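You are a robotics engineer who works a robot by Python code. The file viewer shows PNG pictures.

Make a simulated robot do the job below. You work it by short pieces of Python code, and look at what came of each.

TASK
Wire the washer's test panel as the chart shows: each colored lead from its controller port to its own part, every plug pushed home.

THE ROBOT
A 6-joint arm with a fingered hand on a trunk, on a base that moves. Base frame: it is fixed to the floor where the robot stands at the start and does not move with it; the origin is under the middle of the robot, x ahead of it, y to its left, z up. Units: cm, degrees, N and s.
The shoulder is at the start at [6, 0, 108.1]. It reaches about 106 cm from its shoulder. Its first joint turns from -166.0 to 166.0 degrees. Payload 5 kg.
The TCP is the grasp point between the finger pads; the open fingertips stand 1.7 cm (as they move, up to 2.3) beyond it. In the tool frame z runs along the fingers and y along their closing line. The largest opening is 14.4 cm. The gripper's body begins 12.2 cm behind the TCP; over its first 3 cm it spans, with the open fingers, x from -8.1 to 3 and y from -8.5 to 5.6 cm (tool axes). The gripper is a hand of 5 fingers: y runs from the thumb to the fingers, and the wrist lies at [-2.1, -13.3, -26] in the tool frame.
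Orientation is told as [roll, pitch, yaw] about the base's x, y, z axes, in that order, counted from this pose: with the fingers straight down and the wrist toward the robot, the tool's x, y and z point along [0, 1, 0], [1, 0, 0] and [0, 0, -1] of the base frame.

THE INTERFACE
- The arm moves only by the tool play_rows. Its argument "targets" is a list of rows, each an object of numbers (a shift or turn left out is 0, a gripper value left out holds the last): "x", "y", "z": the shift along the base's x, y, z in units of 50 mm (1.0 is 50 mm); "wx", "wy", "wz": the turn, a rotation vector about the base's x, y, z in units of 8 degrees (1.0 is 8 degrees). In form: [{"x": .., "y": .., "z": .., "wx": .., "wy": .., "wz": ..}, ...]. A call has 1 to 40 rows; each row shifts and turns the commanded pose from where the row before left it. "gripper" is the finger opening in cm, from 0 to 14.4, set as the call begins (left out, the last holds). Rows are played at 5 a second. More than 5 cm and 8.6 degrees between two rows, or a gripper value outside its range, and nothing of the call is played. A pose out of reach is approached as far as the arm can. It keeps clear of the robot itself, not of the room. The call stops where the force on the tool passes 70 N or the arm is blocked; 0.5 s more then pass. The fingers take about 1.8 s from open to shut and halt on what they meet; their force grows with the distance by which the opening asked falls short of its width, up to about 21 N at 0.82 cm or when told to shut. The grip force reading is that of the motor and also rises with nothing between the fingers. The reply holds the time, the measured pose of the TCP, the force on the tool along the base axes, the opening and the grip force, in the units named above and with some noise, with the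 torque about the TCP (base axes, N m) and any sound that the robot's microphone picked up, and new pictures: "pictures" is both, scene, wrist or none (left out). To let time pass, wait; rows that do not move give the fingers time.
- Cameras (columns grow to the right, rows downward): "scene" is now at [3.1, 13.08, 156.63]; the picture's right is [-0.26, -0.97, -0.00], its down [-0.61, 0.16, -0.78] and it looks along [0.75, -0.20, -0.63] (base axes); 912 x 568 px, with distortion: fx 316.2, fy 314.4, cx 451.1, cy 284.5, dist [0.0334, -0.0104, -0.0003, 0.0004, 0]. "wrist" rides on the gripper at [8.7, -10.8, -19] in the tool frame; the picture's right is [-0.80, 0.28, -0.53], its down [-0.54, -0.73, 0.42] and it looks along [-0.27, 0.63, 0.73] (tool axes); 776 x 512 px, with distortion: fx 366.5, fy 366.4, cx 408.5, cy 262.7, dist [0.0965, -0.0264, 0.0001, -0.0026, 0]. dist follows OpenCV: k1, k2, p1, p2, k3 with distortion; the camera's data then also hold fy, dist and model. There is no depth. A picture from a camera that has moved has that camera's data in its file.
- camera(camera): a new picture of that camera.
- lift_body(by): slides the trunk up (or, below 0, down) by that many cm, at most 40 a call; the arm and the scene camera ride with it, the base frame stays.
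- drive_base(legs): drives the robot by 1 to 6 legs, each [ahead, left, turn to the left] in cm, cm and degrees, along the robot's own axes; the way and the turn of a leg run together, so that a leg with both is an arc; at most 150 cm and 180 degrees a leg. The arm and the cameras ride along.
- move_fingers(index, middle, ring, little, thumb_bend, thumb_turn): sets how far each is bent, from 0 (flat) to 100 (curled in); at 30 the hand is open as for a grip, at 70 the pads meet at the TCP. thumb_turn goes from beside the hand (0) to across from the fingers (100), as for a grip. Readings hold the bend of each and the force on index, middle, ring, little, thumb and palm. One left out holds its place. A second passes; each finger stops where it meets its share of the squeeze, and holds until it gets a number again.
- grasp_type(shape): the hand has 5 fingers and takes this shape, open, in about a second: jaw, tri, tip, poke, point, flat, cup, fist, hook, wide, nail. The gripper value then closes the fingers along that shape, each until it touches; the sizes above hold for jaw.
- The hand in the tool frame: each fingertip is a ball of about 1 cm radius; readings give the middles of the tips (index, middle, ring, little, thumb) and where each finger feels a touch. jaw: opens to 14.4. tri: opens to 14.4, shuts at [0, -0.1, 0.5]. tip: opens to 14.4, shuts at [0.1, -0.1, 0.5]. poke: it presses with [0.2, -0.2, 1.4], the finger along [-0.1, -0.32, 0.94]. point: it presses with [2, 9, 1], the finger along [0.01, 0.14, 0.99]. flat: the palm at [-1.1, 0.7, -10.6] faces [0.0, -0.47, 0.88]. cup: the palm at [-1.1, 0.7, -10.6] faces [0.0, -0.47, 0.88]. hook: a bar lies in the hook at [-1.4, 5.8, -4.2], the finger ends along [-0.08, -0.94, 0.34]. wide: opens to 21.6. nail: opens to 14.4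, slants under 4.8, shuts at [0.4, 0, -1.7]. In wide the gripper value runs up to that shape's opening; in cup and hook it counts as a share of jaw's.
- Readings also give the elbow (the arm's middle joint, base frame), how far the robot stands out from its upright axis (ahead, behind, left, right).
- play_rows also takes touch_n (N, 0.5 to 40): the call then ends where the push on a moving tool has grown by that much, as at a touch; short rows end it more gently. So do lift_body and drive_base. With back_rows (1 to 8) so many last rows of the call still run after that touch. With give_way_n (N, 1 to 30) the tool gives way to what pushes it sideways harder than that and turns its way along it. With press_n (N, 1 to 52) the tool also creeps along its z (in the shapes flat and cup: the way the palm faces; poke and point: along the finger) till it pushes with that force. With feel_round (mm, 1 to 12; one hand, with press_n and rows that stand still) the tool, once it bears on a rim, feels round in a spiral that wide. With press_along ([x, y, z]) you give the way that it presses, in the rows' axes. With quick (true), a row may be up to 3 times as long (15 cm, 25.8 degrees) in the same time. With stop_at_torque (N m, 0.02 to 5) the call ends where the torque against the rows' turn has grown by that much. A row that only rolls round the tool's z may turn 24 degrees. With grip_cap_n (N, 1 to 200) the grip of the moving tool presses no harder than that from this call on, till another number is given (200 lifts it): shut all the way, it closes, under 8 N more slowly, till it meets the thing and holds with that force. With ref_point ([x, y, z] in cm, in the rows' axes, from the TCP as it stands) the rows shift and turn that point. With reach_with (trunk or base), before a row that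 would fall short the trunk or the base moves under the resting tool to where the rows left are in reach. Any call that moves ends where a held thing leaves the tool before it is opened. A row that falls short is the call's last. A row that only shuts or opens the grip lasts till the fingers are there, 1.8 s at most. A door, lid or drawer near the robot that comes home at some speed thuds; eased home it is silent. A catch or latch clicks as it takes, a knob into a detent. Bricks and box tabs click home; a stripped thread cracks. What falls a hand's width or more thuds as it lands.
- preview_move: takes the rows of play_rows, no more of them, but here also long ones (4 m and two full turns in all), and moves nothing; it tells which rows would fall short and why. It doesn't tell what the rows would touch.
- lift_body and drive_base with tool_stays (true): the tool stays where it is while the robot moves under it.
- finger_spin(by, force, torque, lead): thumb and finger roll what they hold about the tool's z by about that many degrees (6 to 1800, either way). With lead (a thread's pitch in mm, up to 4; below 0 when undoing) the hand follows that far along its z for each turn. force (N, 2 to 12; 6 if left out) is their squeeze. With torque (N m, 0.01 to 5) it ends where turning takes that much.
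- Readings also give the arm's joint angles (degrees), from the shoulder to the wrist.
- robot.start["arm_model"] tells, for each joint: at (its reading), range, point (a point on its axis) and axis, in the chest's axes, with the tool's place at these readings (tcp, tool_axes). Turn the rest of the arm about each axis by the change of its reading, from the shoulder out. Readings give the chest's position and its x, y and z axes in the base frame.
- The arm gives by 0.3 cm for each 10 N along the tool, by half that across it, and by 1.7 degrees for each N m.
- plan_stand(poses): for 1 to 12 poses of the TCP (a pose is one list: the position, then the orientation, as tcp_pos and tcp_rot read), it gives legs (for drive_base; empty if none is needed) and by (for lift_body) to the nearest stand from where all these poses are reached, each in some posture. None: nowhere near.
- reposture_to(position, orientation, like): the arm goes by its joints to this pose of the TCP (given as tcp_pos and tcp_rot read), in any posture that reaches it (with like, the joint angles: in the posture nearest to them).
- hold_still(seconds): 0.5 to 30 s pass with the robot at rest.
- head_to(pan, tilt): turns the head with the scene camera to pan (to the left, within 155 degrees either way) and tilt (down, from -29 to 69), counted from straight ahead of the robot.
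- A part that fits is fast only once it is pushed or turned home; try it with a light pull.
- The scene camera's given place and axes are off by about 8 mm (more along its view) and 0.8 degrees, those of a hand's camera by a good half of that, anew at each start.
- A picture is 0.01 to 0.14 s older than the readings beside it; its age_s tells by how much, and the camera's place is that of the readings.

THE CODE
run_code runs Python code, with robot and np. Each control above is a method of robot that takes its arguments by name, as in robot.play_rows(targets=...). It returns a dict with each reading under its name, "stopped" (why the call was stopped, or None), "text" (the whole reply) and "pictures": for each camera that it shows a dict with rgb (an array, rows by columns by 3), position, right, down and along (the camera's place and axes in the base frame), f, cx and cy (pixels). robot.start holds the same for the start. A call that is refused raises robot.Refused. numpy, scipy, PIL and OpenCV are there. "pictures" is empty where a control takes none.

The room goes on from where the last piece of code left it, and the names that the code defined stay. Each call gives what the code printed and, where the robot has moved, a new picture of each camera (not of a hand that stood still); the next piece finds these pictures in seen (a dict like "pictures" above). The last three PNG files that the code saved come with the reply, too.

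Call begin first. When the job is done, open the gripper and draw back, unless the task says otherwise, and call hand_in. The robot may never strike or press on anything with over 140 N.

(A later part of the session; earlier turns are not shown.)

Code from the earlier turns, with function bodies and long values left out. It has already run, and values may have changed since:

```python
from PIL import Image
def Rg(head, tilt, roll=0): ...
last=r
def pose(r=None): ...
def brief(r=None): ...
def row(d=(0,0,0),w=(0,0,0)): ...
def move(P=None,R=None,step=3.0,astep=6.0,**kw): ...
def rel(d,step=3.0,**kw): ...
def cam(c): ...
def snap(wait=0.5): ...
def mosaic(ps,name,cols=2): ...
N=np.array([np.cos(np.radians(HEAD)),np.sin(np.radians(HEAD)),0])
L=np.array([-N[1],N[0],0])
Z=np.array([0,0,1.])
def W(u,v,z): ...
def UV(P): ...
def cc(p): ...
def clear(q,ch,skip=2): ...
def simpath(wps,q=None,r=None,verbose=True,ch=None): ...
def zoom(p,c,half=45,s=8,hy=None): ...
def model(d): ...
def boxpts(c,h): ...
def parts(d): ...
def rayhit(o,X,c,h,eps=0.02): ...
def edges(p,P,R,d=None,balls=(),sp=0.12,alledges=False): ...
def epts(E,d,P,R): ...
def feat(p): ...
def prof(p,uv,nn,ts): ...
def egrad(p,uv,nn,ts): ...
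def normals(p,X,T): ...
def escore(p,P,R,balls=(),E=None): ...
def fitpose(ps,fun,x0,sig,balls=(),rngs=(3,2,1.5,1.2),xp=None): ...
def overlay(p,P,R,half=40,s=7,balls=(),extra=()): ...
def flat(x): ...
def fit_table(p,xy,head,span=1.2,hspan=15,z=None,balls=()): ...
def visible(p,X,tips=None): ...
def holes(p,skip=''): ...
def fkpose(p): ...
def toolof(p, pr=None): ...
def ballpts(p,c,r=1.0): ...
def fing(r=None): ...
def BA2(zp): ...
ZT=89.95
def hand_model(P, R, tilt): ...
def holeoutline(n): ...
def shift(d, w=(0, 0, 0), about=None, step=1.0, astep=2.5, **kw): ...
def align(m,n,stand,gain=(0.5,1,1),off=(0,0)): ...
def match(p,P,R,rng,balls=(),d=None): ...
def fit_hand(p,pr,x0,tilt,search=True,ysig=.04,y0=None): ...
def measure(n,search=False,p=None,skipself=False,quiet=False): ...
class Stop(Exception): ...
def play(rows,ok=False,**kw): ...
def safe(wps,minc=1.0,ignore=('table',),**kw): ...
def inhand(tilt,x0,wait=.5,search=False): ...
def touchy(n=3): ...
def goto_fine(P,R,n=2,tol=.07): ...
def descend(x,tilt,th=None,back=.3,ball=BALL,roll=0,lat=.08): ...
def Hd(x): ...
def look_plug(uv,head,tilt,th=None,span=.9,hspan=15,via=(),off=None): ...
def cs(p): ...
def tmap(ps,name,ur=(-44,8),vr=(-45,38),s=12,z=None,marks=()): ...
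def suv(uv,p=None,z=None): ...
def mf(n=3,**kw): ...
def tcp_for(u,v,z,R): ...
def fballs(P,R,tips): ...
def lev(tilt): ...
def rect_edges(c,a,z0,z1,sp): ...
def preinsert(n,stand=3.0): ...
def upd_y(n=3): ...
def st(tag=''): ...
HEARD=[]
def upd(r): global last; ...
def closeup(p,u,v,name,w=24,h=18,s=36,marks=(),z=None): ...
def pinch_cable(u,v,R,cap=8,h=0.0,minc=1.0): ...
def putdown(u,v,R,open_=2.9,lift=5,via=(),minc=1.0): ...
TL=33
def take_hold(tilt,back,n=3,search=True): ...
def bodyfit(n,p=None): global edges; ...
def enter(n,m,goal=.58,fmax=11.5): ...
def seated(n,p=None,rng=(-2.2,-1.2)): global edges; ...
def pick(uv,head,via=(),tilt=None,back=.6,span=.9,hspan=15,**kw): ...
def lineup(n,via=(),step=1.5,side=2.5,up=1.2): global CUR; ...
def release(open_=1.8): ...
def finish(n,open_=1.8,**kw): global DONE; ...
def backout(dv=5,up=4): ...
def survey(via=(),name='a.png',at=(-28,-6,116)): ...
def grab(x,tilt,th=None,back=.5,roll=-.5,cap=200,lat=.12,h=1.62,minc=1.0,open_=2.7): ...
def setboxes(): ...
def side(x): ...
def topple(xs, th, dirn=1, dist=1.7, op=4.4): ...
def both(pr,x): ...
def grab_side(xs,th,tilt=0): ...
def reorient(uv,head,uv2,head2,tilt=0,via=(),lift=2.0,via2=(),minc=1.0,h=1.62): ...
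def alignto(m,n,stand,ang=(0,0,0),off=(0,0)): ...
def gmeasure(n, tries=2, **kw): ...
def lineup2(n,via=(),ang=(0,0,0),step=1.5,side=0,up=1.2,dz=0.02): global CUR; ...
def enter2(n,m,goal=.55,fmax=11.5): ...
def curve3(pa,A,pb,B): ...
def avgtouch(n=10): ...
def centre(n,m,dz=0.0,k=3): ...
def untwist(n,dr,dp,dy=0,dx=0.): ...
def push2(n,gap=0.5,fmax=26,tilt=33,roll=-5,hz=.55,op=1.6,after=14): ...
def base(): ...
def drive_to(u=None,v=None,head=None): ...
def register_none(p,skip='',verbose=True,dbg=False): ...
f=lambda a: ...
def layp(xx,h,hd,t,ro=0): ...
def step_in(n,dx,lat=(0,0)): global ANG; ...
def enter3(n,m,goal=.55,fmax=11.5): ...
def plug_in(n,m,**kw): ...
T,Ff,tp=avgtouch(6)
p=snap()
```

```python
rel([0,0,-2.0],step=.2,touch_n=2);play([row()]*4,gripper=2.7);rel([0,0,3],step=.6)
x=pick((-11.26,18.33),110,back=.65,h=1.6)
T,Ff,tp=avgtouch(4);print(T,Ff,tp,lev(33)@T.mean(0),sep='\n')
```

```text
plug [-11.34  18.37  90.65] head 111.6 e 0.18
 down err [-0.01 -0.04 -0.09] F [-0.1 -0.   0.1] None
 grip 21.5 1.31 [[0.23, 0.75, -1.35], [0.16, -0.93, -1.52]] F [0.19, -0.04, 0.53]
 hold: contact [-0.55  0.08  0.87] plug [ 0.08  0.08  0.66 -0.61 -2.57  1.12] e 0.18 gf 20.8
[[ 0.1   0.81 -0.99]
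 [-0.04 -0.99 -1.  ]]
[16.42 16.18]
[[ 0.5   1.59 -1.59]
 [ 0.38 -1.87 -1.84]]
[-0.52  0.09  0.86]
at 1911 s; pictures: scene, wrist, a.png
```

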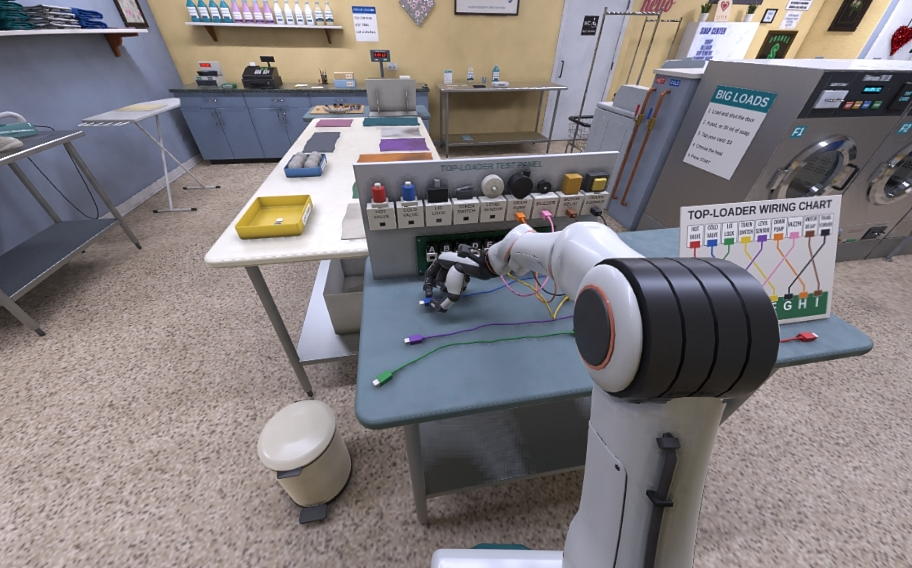

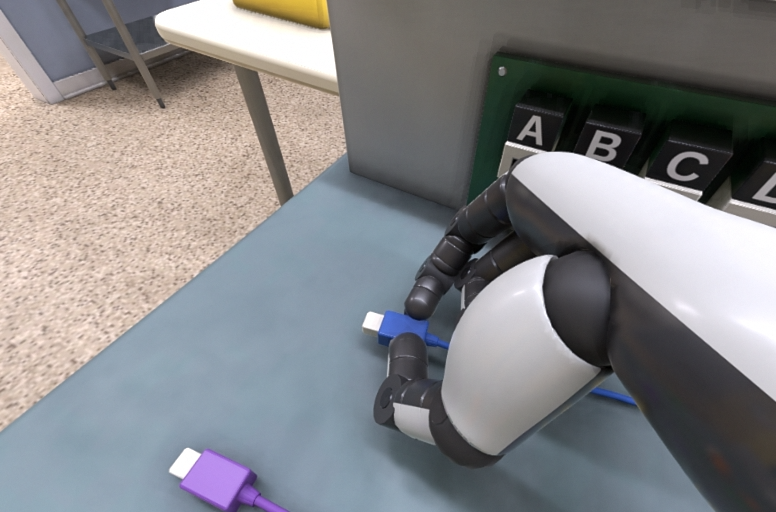

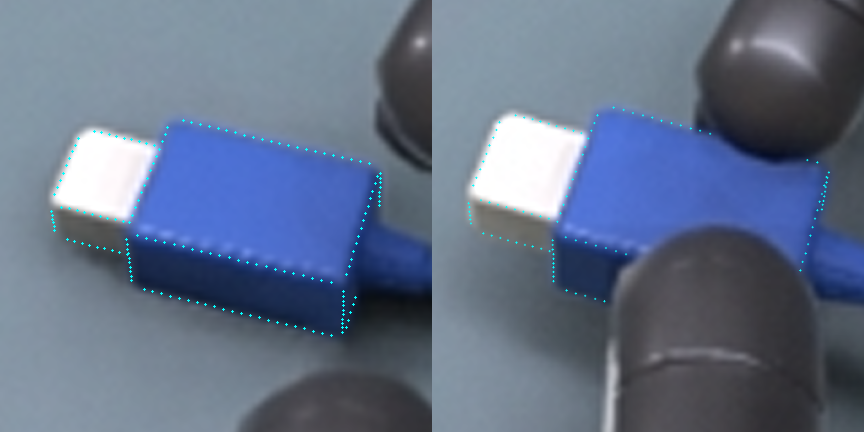

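```python
w=[(W(-12,28,95),Rg(105,TL)),(W(-14,54,96),Rg(105,TL))]
r=safe(w,step=.5,astep=3,touch_n=3);print(r['stopped'],mf());fing();s=cam('scene');p=snap();tmap([s],'a.png')
```

```text
None [-0.14 -0.25  0.09]
   ff [16.8, 0.0, 0.0, 0.0, 16.4, 0.1] touch [[0.2, 0.83, -1.13], None, None, None, [0.09, -1.0, -0.91]] tips [0.48, 1.5, -1.63] [0.45, -1.83, -1.78]
at 1928 s; pictures: scene, wrist, a.png
```

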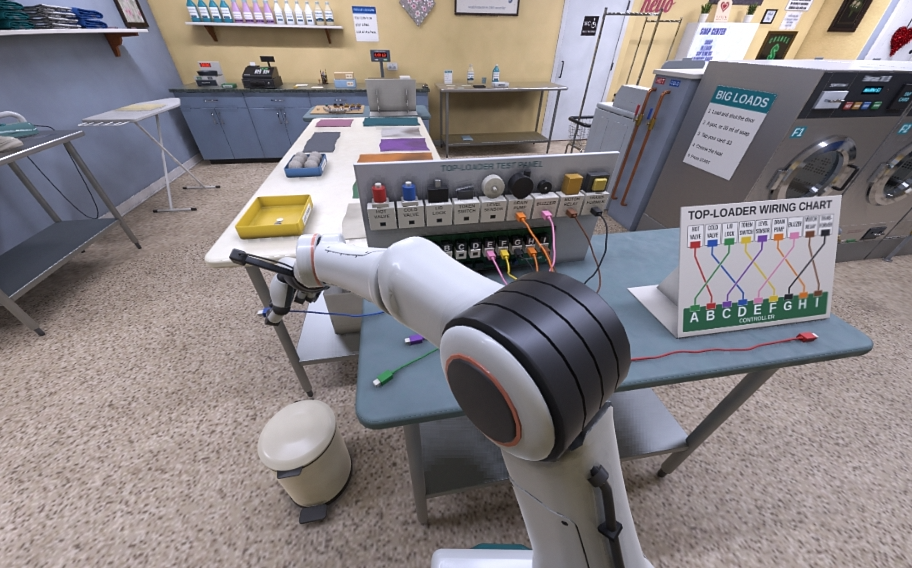

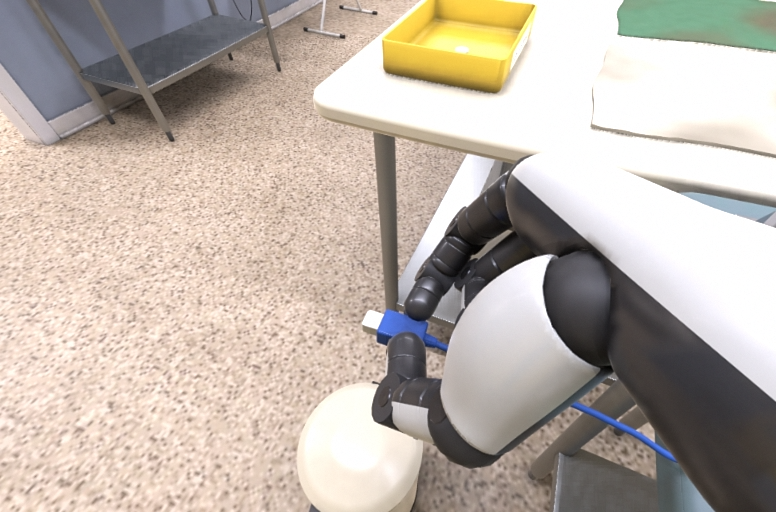

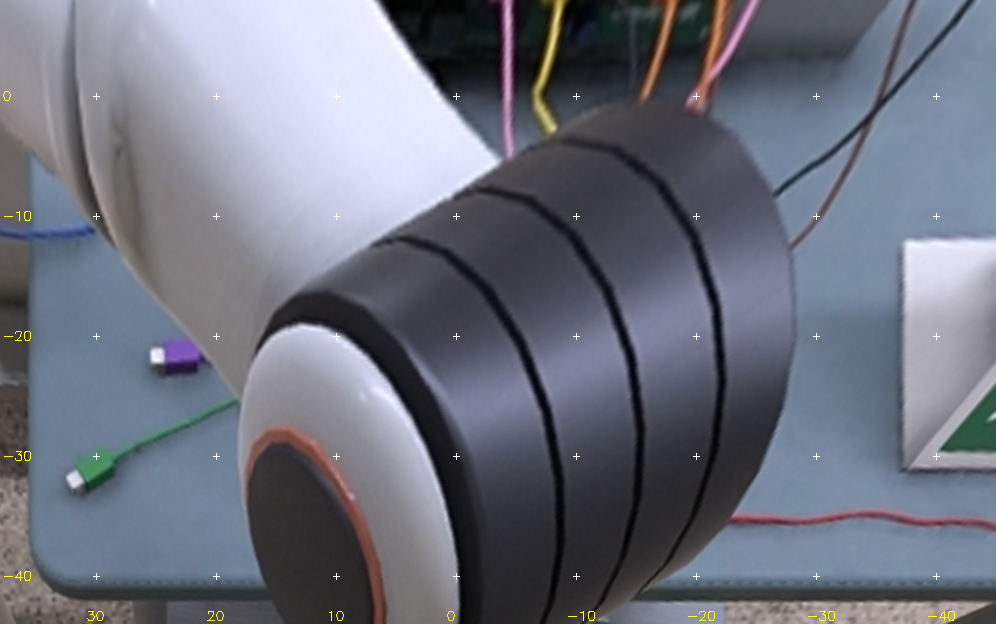

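```python
def tract(pts,r0,Ls):
    r=np.array(r0,float)
    for (a,la),(b,lb) in zip(zip(pts[:-1],Ls[:-1]),zip(pts[1:],Ls[1:])):
        for t in np.linspace(0,1,80):
            h=np.array(a)*(1-t)+np.array(b)*t;l=la*(1-t)+lb*t;d=r-h;n=np.linalg.norm(d)
            if n>l: r=h+d*l/n
        print(b,r.round(1),'head %.0f'%(10+np.degrees(np.arctan2(d[1],d[0]))))
    return r
tract([(-12,28),(-14,54),(-30,56),(-48,54),(-52,50)],(-2,-19),[48,47.5,45,44,44])
w=[(W(-30,56,104),Rg(125,TL)),(W(-47,54,106),Rg(140,TL))]
r=safe(w,step=.6,astep=3);s=cam('scene');p=snap();tmap([s],'a.png')
```

```text
(-14, 54) [-6.7  7.1] head -71
(-30, 56) [-9.7 15.8] head -53
(-48, 54) [-16.   23.8] head -33
(-52, 50) [-16.4  24.2] head -26
at 1942 s; pictures: scene, wrist, a.png
```

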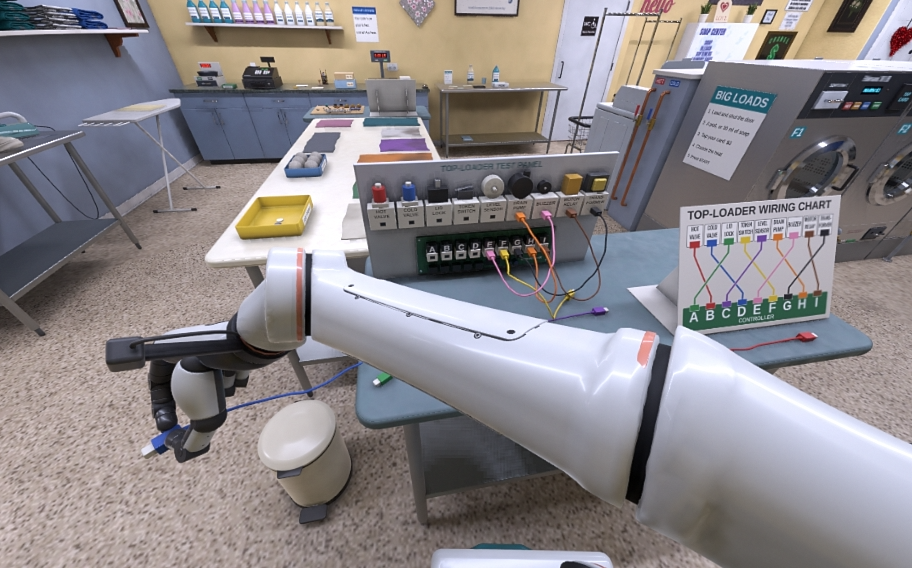

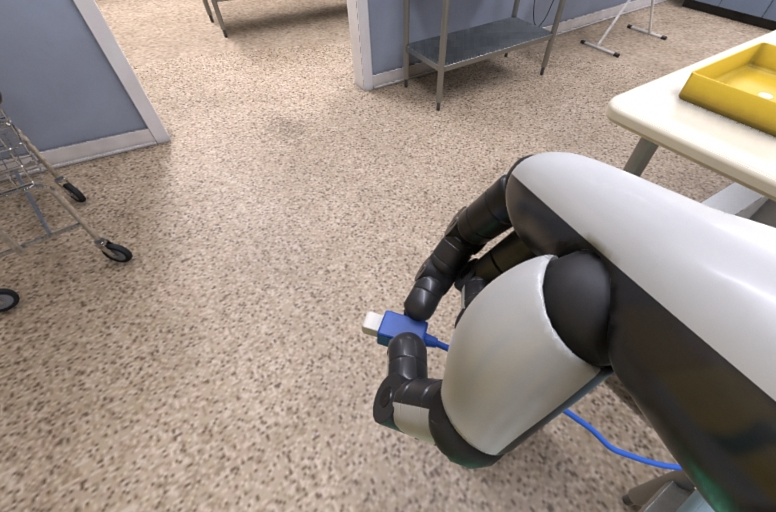

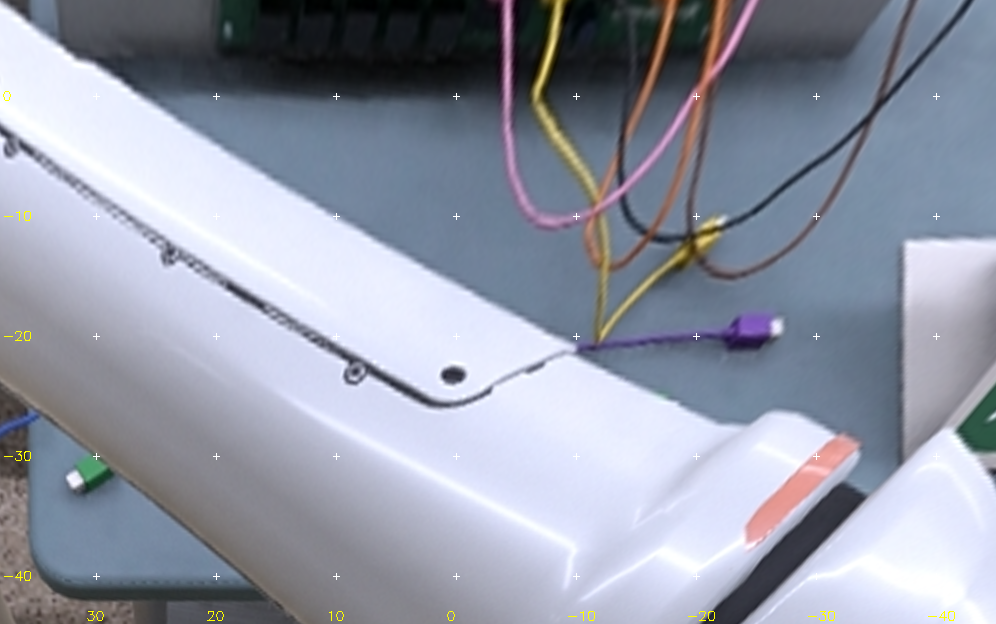

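```python
w=[(W(-47,36,112),Rg(105,TL)),(W(-40,14,112),Rg(60,TL)),(W(-34,4,112),Rg(40,TL))]
r=safe(w,step=1.0,astep=3);s=cam('scene');p=snap();tmap([s,p],'a.png');fing()
```

```text
>> 1947.3 ["out of reach, approached as far as the arm can: row 26 (row 26: the arm would meet the robot's body; short by 0.5 cm and 1.0 degrees)"]
  >> 1948.2 ["out of reach, approached as far as the arm can: row 1 (row 1: the arm would meet the robot's body; short by 0.9 cm and 2.0 degrees)"]
   ff [16.7, 0.0, 0.0, 0.0, 16.4, 0.1] touch [[0.13, 0.78, -0.99], None, None, None, [-0.05, -1.0, -0.85]] tips [0.48, 1.5, -1.63] [0.47, -1.75, -1.83]
at 1949 s; pictures: scene, wrist, a.png
```

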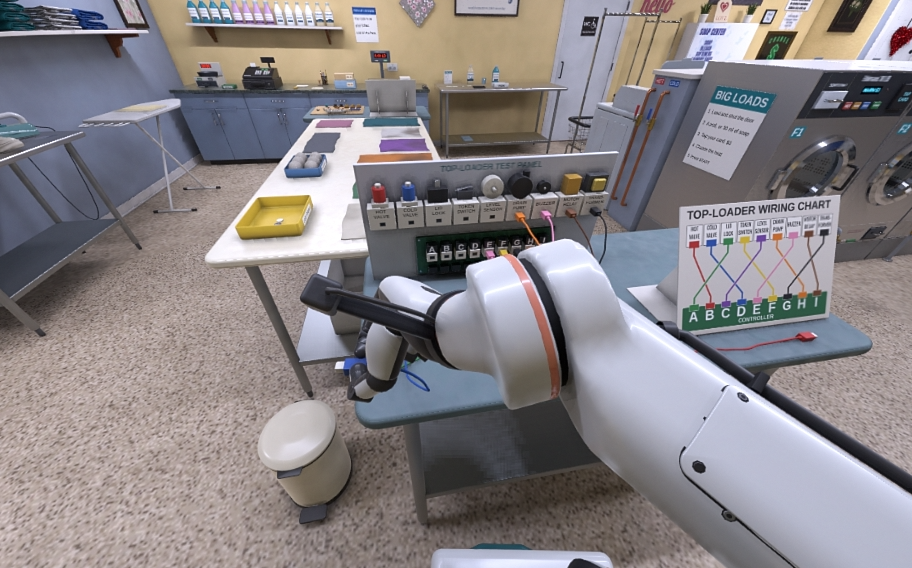

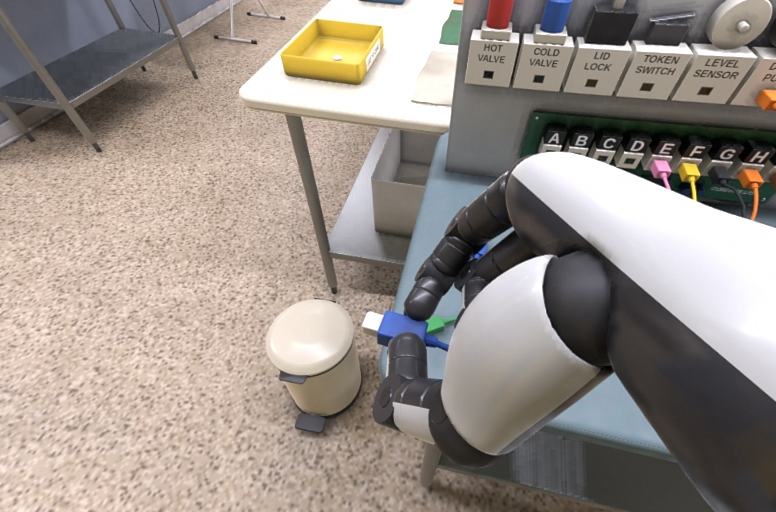

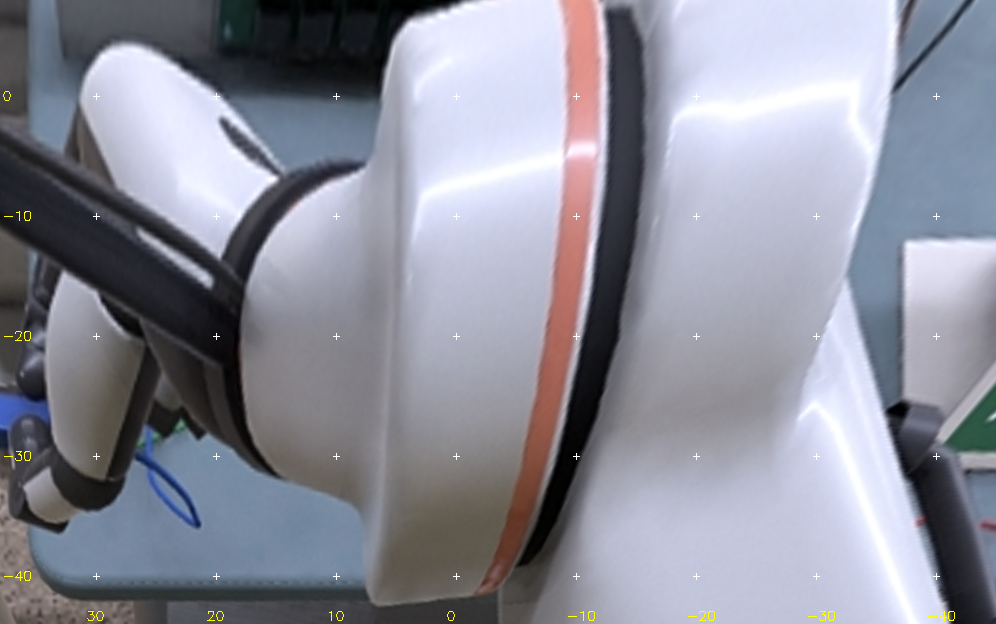

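```python
print(UV(pose()[0]),last['joint angles'])
w=[(W(-37,24,112),Rg(80,TL)),(W(-30,10,112),Rg(45,TL)),(W(-27,6,112),Rg(35,TL))]
r=safe(w,step=1.0,astep=3);s=cam('scene');p=snap();tmap([s,p],'a.png');fing()
```

```text
[-45.21  31.09 111.81] [-44.7, -49.9, 0.0, 130.7, -20.2, 60.3, 35.9]
  >> 1949.0 ["out of reach, approached as far as the arm can: row 1 (row 1: the arm would meet the robot's body; short by 1.0 cm and 1.0 degrees)"]
   ff [16.7, 0.0, 0.1, 0.1, 16.4, 0.0] touch [[0.11, 0.9, -0.91], None, None, None, [0.02, -0.95, -0.91]] tips [0.48, 1.5, -1.63] [0.47, -1.75, -1.83]
at 1950 s; pictures: scene, wrist, a.png
```

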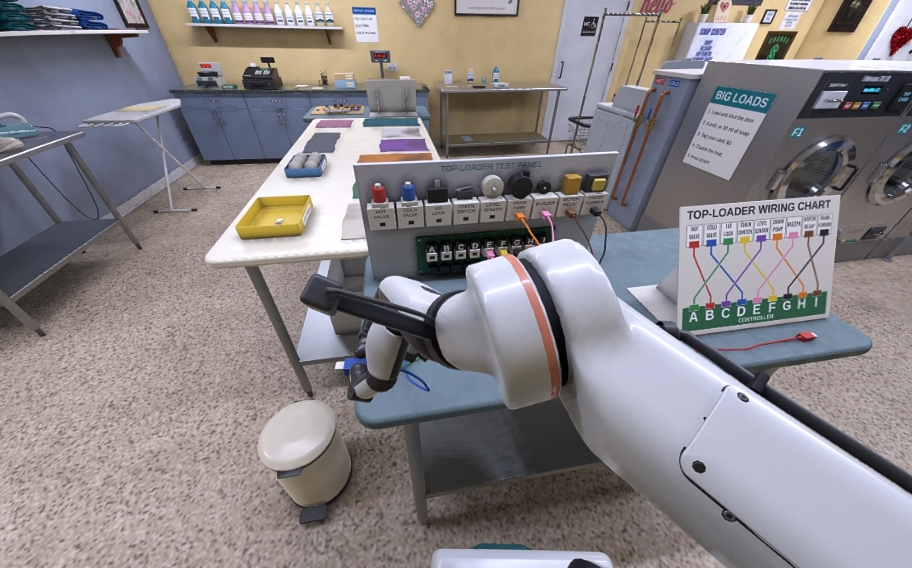

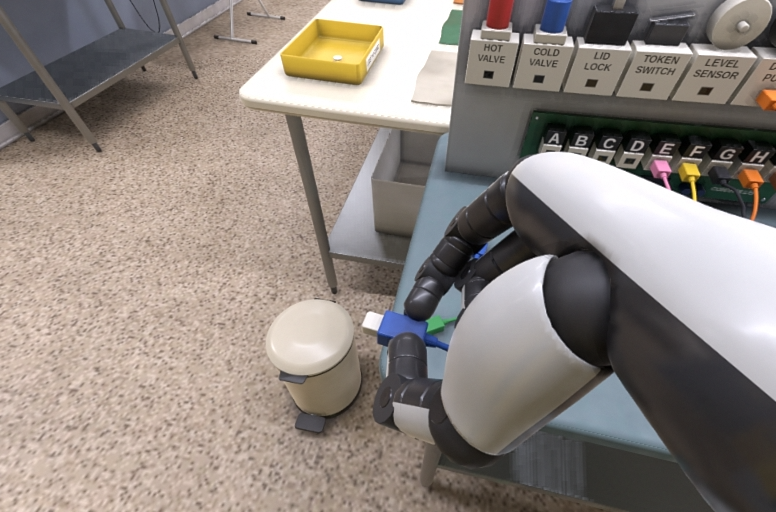

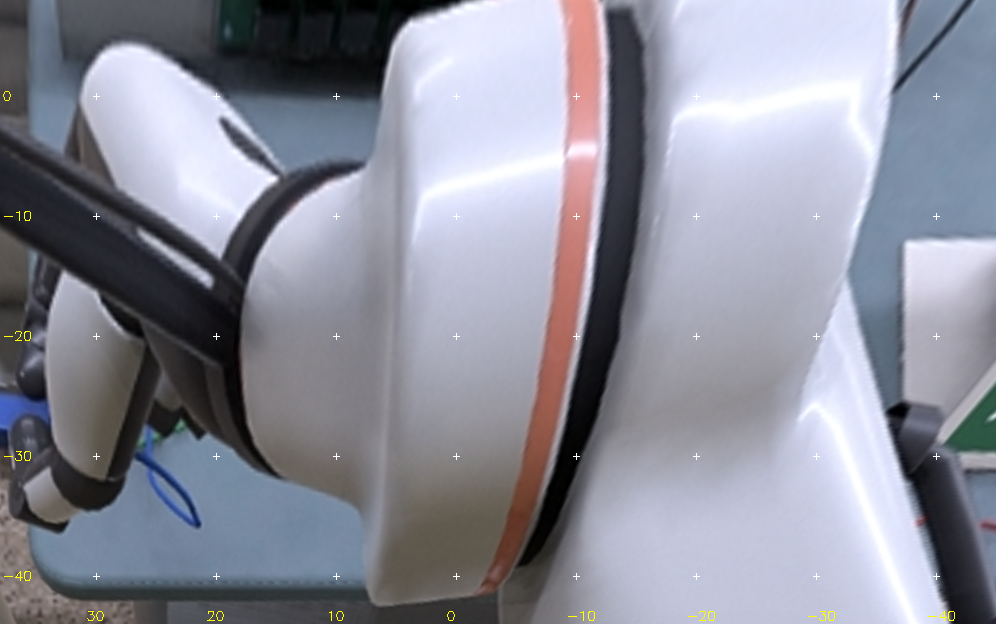

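```python
rel(8*N+1*L-3*Z,step=1);print(UV(pose()[0]),last['joint angles'])
w=[(W(-30,24,108),Rg(75,TL)),(W(-26,10,108),Rg(40,TL))]
simpath(w);r=safe(w,step=1.0,astep=3);s=cam('scene');p=snap();tmap([s,p],'a.png');fing()
```

```text
>> 1950.0 ["out of reach, approached as far as the arm can: row 1 (row 1: the arm would meet the robot's body; short by 0.8 cm and 0.0 degrees)"]
[-45.21  30.94 111.61] [-44.4, -49.7, 0.0, 130.8, -19.8, 59.9, 35.6]
  sim [-30.  24. 108.] [-27. -33. 128. -18.  44.  45.] err 0.00 jump 5 {}
  sim [-26.  10. 108.] [-22. -30. 126. -51.  56.  84.] err 0.00 jump 7 {}
  >> 1950.3 ["out of reach, approached as far as the arm can: row 1 (row 1: the arm would meet the robot's body; short by 1.0 cm and 1.0 degrees)"]
   ff [16.6, 0.1, 0.0, 0.1, 16.4, 0.1] touch [[0.05, 0.86, -1.01], None, None, None, [0.06, -0.93, -0.9]] tips [0.48, 1.5, -1.63] [0.47, -1.75, -1.83]
at 1951 s; pictures: scene, wrist, a.png
```

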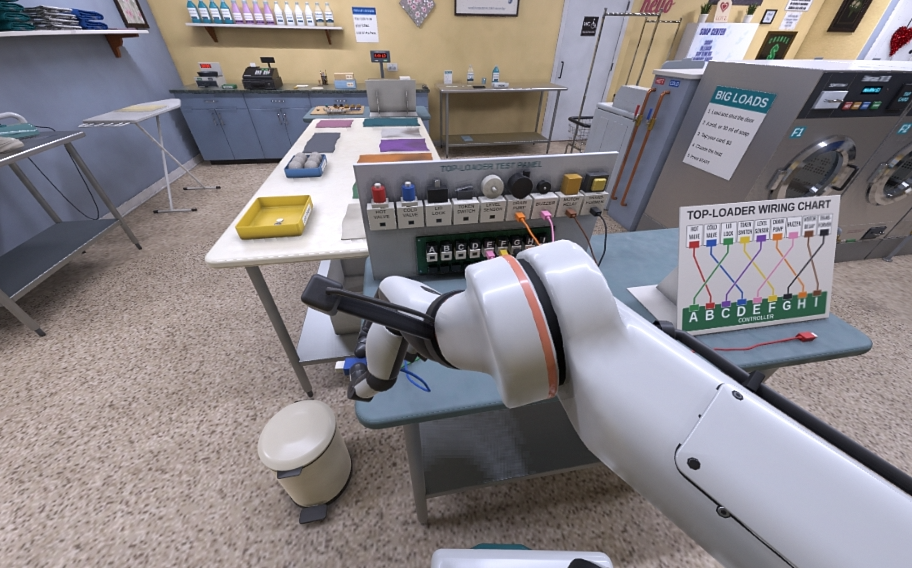

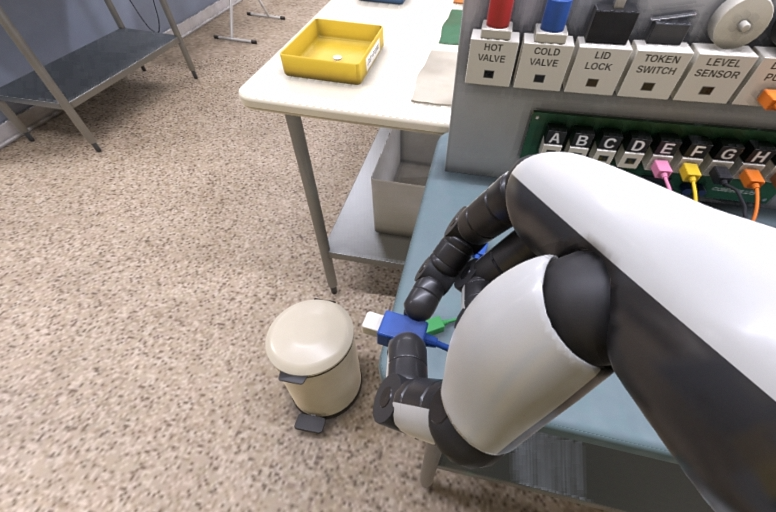

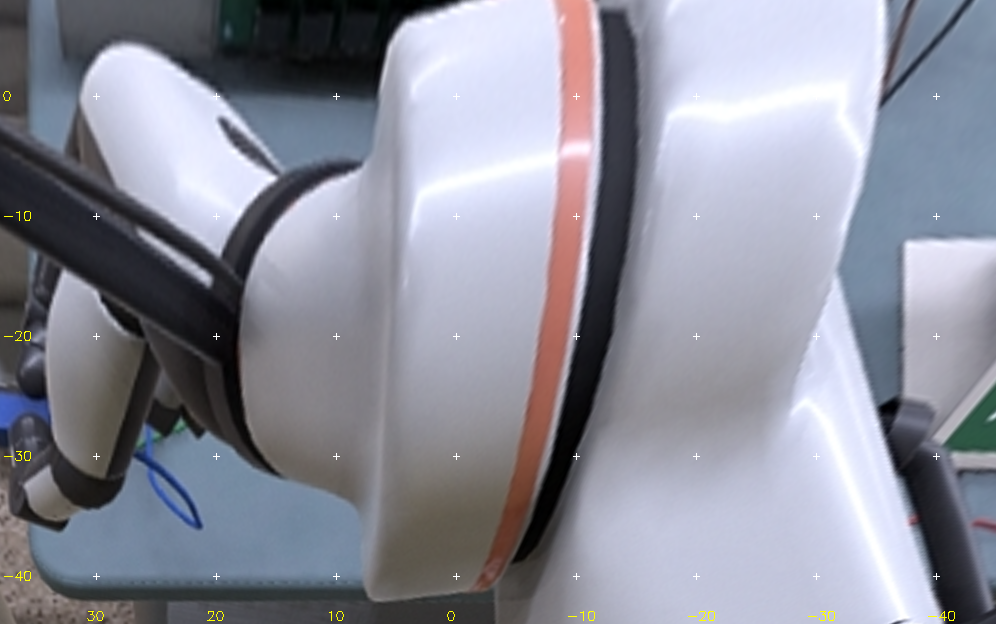

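```python
for d in ([5,5,0],[4,6,-3],[2,6,0],[5,5,-5]):
    r=robot.preview_move(targets=[row(np.array(d)/4.)]*4);print(d,r['text'][:200])
```

```text
[5, 5, 0] every row is in reach
fingertips at the last pose, as now bent (base frame): [[48.0, 36.3, 113.4], [46.5, 31.1, 118.1], [46.5, 28.5, 117.6], [46.5, 26.7, 117.4], [44.8, 35.8, 113.5]]
[4, 6, -3] every row is in reach
fingertips at the last pose, as now bent (base frame): [[47.0, 37.3, 110.4], [45.5, 32.1, 115.1], [45.5, 29.5, 114.6], [45.5, 27.7, 114.4], [43.8, 36.8, 110.5]]
[2, 6, 0] every row is in reach
fingertips at the last pose, as now bent (base frame): [[45.0, 37.3, 113.4], [43.5, 32.1, 118.1], [43.5, 29.5, 117.6], [43.5, 27.7, 117.4], [41.8, 36.8, 113.5]]
[5, 5, -5] every row is in reach
fingertips at the last pose, as now bent (base frame): [[48.0, 36.3, 108.4], [46.5, 31.1, 113.1], [46.5, 28.5, 112.6], [46.5, 26.7, 112.4], [44.8, 35.8, 108.5]]
at 1951 s; pictures: scene, wrist
```

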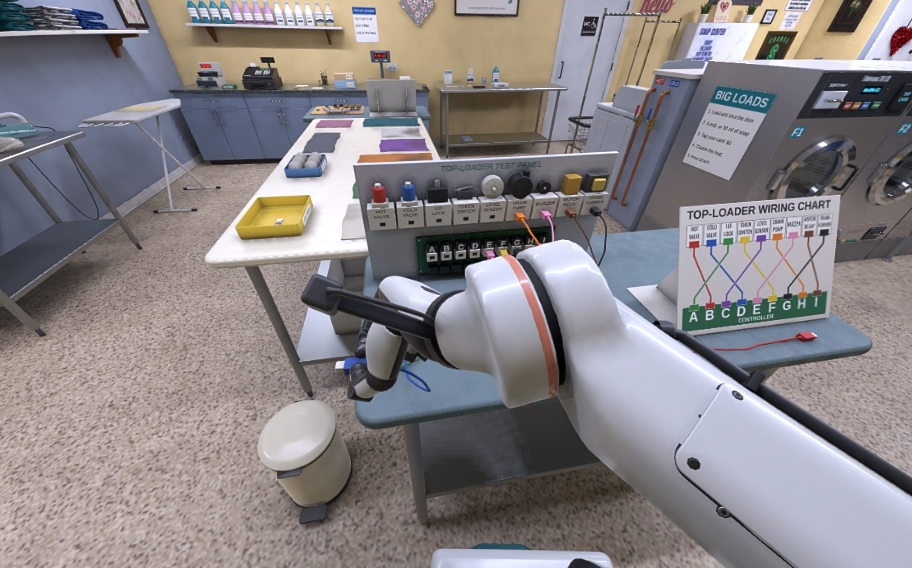

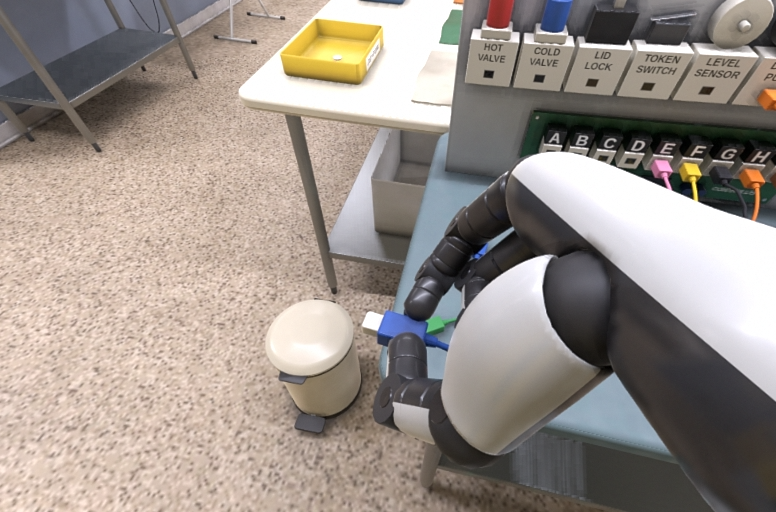

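```python
def play(rows,ok=False,**kw):
    for i in range(0,len(rows),40):
        r=upd(robot.play_rows(targets=rows[i:i+40],**kw))
        if 'out of reach' in r['text']: HEARD.pop();brief();raise Stop('short row')
        if r['stopped']:
            if ('as was asked' in r['stopped']) or ok: break
            brief();raise Stop(r['stopped'])
    return r
rel([7,7,0],step=1);print(UV(pose()[0]),last['joint angles'])
w=[(W(-27,30,112),Rg(80,TL)),(W(-24,14,111),Rg(40,TL)),(W(-24,6,110),Rg(25,TL))]
simpath(w);r=safe(w,step=1.0,astep=3);s=cam('scene');p=snap();tmap([s,p],'a.png');fing()
```

```text
[-36.93  36.88 111.61] [-44.7, -32.4, 0.0, 122.1, -17.6, 49.8, 39.9]
  sim [-27.  30. 112.] [-33. -24. 116. -20.  47.  45.] err 0.00 jump 3 {}
  sim [-24.  14. 111.] [-29. -25. 118. -55.  64.  86.] err 0.00 jump 8 {}
  sim [-24.   6. 110.] [-23. -24. 119. -62.  69.  94.] err 0.00 jump 8 {}
   ff [17.1, 0.1, 0.1, 0.1, 16.9, 0.0] touch [[0.0, 0.79, -0.97], None, None, None, [0.06, -1.0, -0.85]] tips [0.48, 1.5, -1.63] [0.47, -1.75, -1.83]
at 1962 s; pictures: scene, wrist, a.png
```

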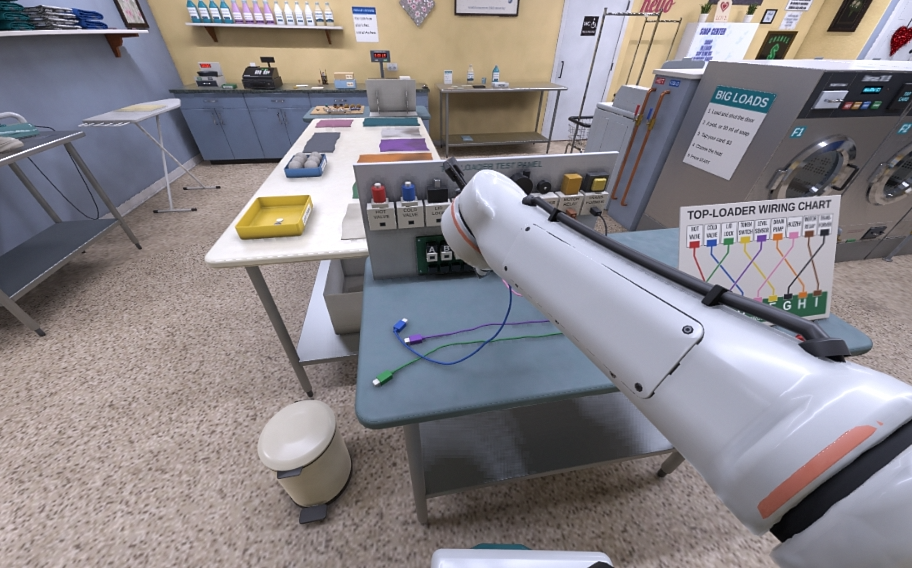

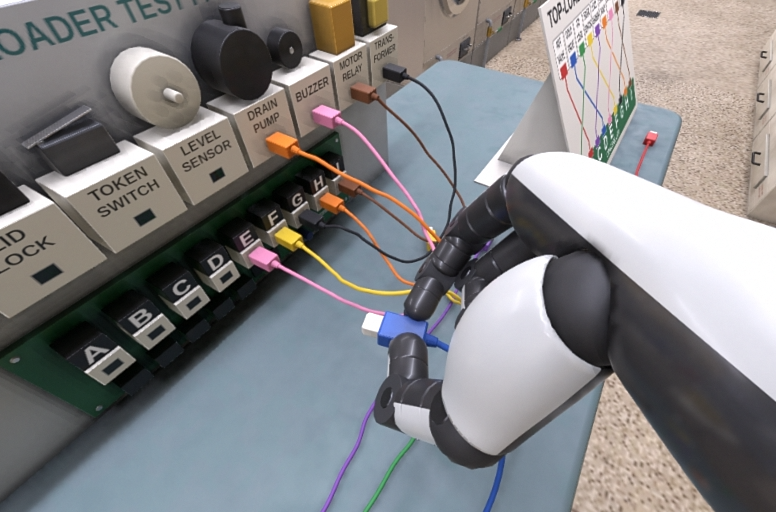

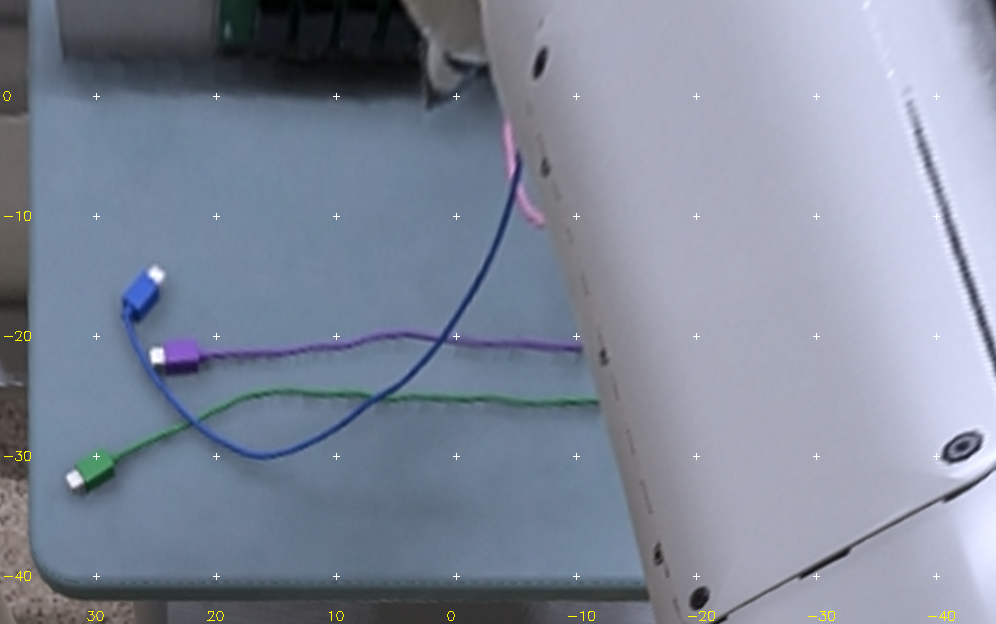

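```python
m,ims=lineup2('D',via=[(W(-13,7,110),Rg(12,TL)),(W(-10,7,104),Rg(10,TL))],ang=(-4.5,2.5,0),side=1.5,dz=0,step=1.2);mosaic(ims,'a.png',2)
```

```text
clear {'plugE': (1.3, 'h5')}
  meas D tip [-1.77  0.02  0.02] rpy [-0.7 -0.4 -1.8] hand [ 0.1   0.12  0.65 -0.85 -2.92 -0.89] e 0.15  gf 21.0 F [ 0.4 -0.3  0.1]
  meas D tip [-0.97  0.01 -0.04] rpy [-3.   2.5 -0.3] hand [ 0.1   0.12  0.65 -0.77 -2.96 -0.82] e 0.13  gf 21.1 F [ 0.4  0.1 -0. ]
  meas D tip [-0.46  0.13 -0.22] rpy [-3.1  4.7  3.8] hand [ 0.03  0.1   0.51 -0.56 -1.18  2.77] e 0.17  gf 21.3 F [-0.3 -0.1 -0. ]
  meas D tip [-0.45 -0.11 -0.06] rpy [-3.1  4.9  3.8] hand [ 0.03  0.1   0.51 -0.65 -0.99  2.82] e 0.16  gf 21.2 F [-0.3 -0.1  0.2]
  meas D tip [-0.53 -0.07  0.04] rpy [-3.   4.7  4. ] hand [ 0.03  0.1   0.5  -0.46 -1.28  2.99] e 0.15  gf 20.8 F [-0.   0.3  0. ]
  meas D tip [-0.5   0.    0.11] rpy [-3.2  4.9  3.9] hand [ 0.03  0.1   0.5  -0.7  -1.04  2.89] e 0.18  gf 21.3 F [-0.2  0.3 -0.2]
 contact [-0.5   0.09  0.73] [(1.4, 'plugE', 'h5'), (1.8, 'parts', 'h16')]
   ff [17.5, 0.0, 0.1, 0.0, 17.4, 0.0] touch [[-0.09, 0.81, -0.87], None, None, None, [-0.23, -0.97, -0.99]] tips [0.34, 1.51, -1.51] [0.28, -1.78, -1.74]
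at 1978 s; pictures: scene, wrist, a.png
```

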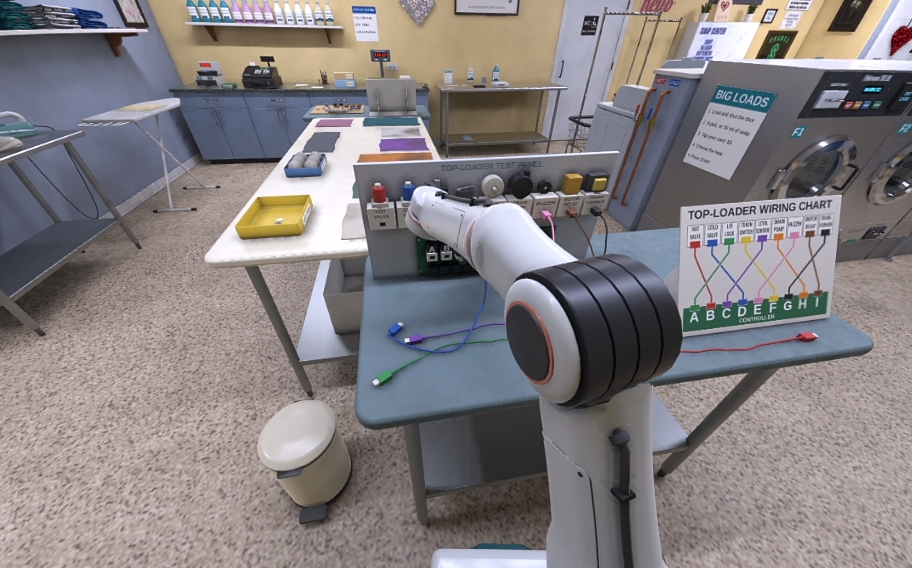

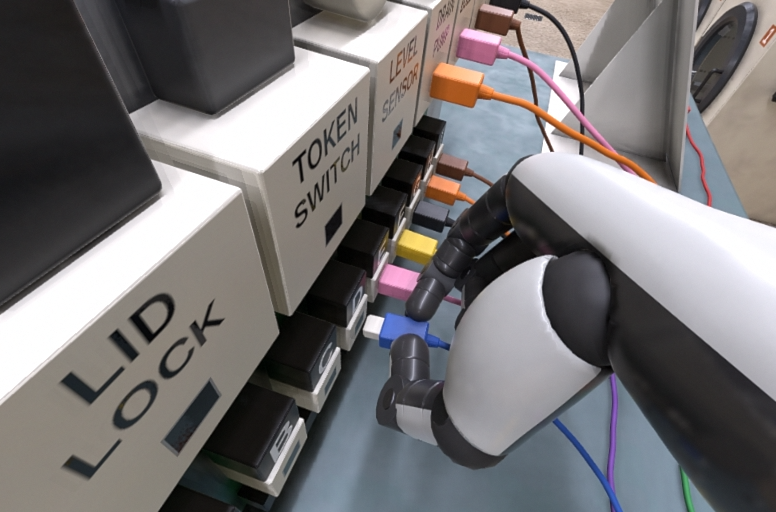

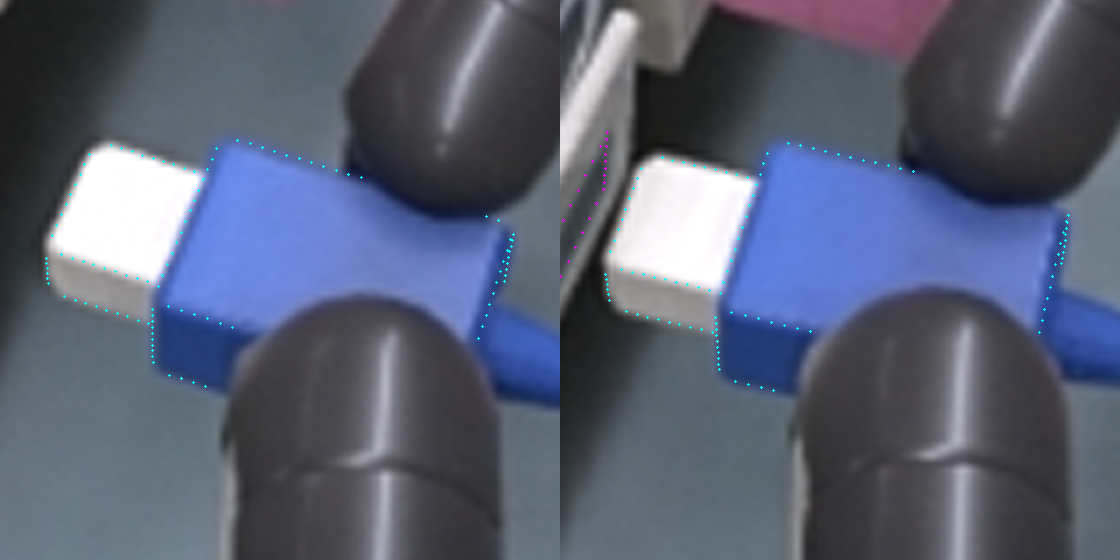

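```python
alignto(m,'D',.42,(-2.5,2,0));upd_y(3);m=gmeasure('D');m=centre('D',m,0.0);plug_in('D',m)
```

```text
meas D tip [-0.34 -0.16  0.04] rpy [-2.4  0.8 -2.6] hand [ 0.1   0.1   0.56 -0.3  -2.01  0.66] e 0.17  gf 20.8 F [ 0.1  0.2 -0.1]
  meas D tip [-0.39  0.12  0.02] rpy [-2.6  0.9 -2.7] hand [ 0.09  0.1   0.56 -0.31 -1.85  0.61] e 0.17  gf 21.3 F [-0.1  0.1 -0.2]
  meas D tip [-0.36 -0.01 -0.04] rpy [-2.4  0.9 -2.7] hand [ 0.09  0.1   0.56 -0.33 -1.83  0.55] e 0.17  gf 21.0 F [ 0.1  0.4 -0.3]
  in [ 0.01 -0.04 -0.12] [-2.  1. -3.] F [-0.3 -0.1  0.1] hand [0.09 0.1  0.55] 17.2 16.5
  in [ 0.06 -0.08 -0.09] [-2.  1. -3.] F [-0.5  0.6  0.6] hand [0.1  0.1  0.55] 17.8 16.9
  in [ 0.13 -0.07 -0.06] [-2.  1. -3.] F [-3.   0.5  0.5] hand [0.09 0.1  0.55] 18.3 16.9
  in [ 0.15 -0.01  0.04] [-2.  1. -3.] F [-4.  -0.9  0.2] hand [0.08 0.1  0.56] 18.5 16.3
  in [ 0.27 -0.06 -0.03] [-3.  2. -3.] F [-5.5  0.9  0.5] hand [0.08 0.1  0.53] 19.3 17.6
  in [ 0.44 -0.06 -0.03] [-2.  2. -3.] F [-6.5 -0.8  1.3] hand [0.05 0.1  0.54] 19.0 16.8
  in [ 0.5  -0.04  0.01] [-2.  2. -3.] F [-7.7  0.   1.3] hand [0.02 0.1  0.53] 18.9 16.9
  in [ 0.54 -0.08 -0.02] [-2.  2. -3.] F [-9.4 -0.7  1. ] hand [0.01 0.1  0.53] 19.2 17.1
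  in [ 0.57 -0.07 -0.03] [-2.  3. -2.] F [-8.5  0.4  1.1] hand [-0.02  0.11  0.51] 19.9 17.7
True [ 0.57 -0.07 -0.03]
 released F [0.3 0.8 2.1] [2.2, 0.1, 0.0, 0.0, 0.1, 0.0] 1.66
 port D gap 0.51 [ 0.04 -0.01 -0.51  0.13 -1.37] e 0.18
  >> 2024.6 ['heard: snap']
  start F [ 0.   0.2 -0.3] touch 0.25; 0.17:-4 0.30:-6 0.29:-9 0.29:-11 0.54:-9 0.58:-9 0.71:-9 0.72:-12 0.85:-15 end F [-16.    0.9  -1.1] [0.0, 0.0, 0.0, 0.1, 15.8, 0.0] [None, None, None, None, [0.96, -0.75, -0.81]]
 port D gap 0.02 [-0.02  0.02  0.78  0.66  0.56] e 0.24
I8HG9FE76D [(2024.6, ['heard: snap'])]
at 2036 s; pictures: scene, wrist, a.png
```

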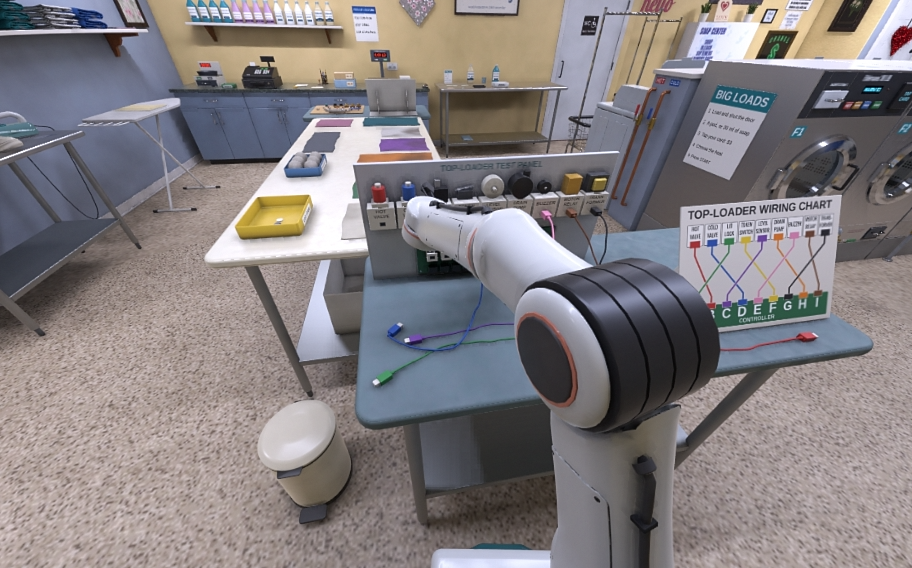

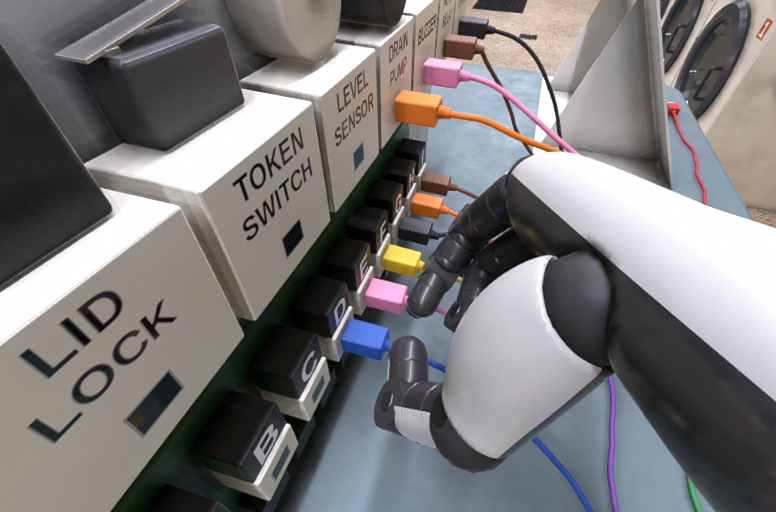

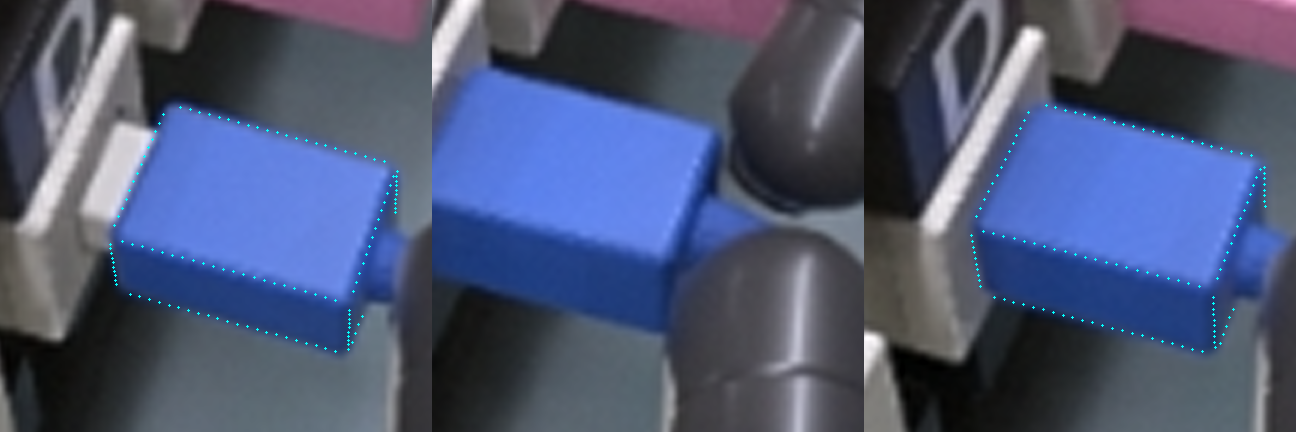

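```python
backout();p,s=survey(at=(-27,6,116))
```

```text
at 2044 s; pictures: scene, wrist, a.png
```

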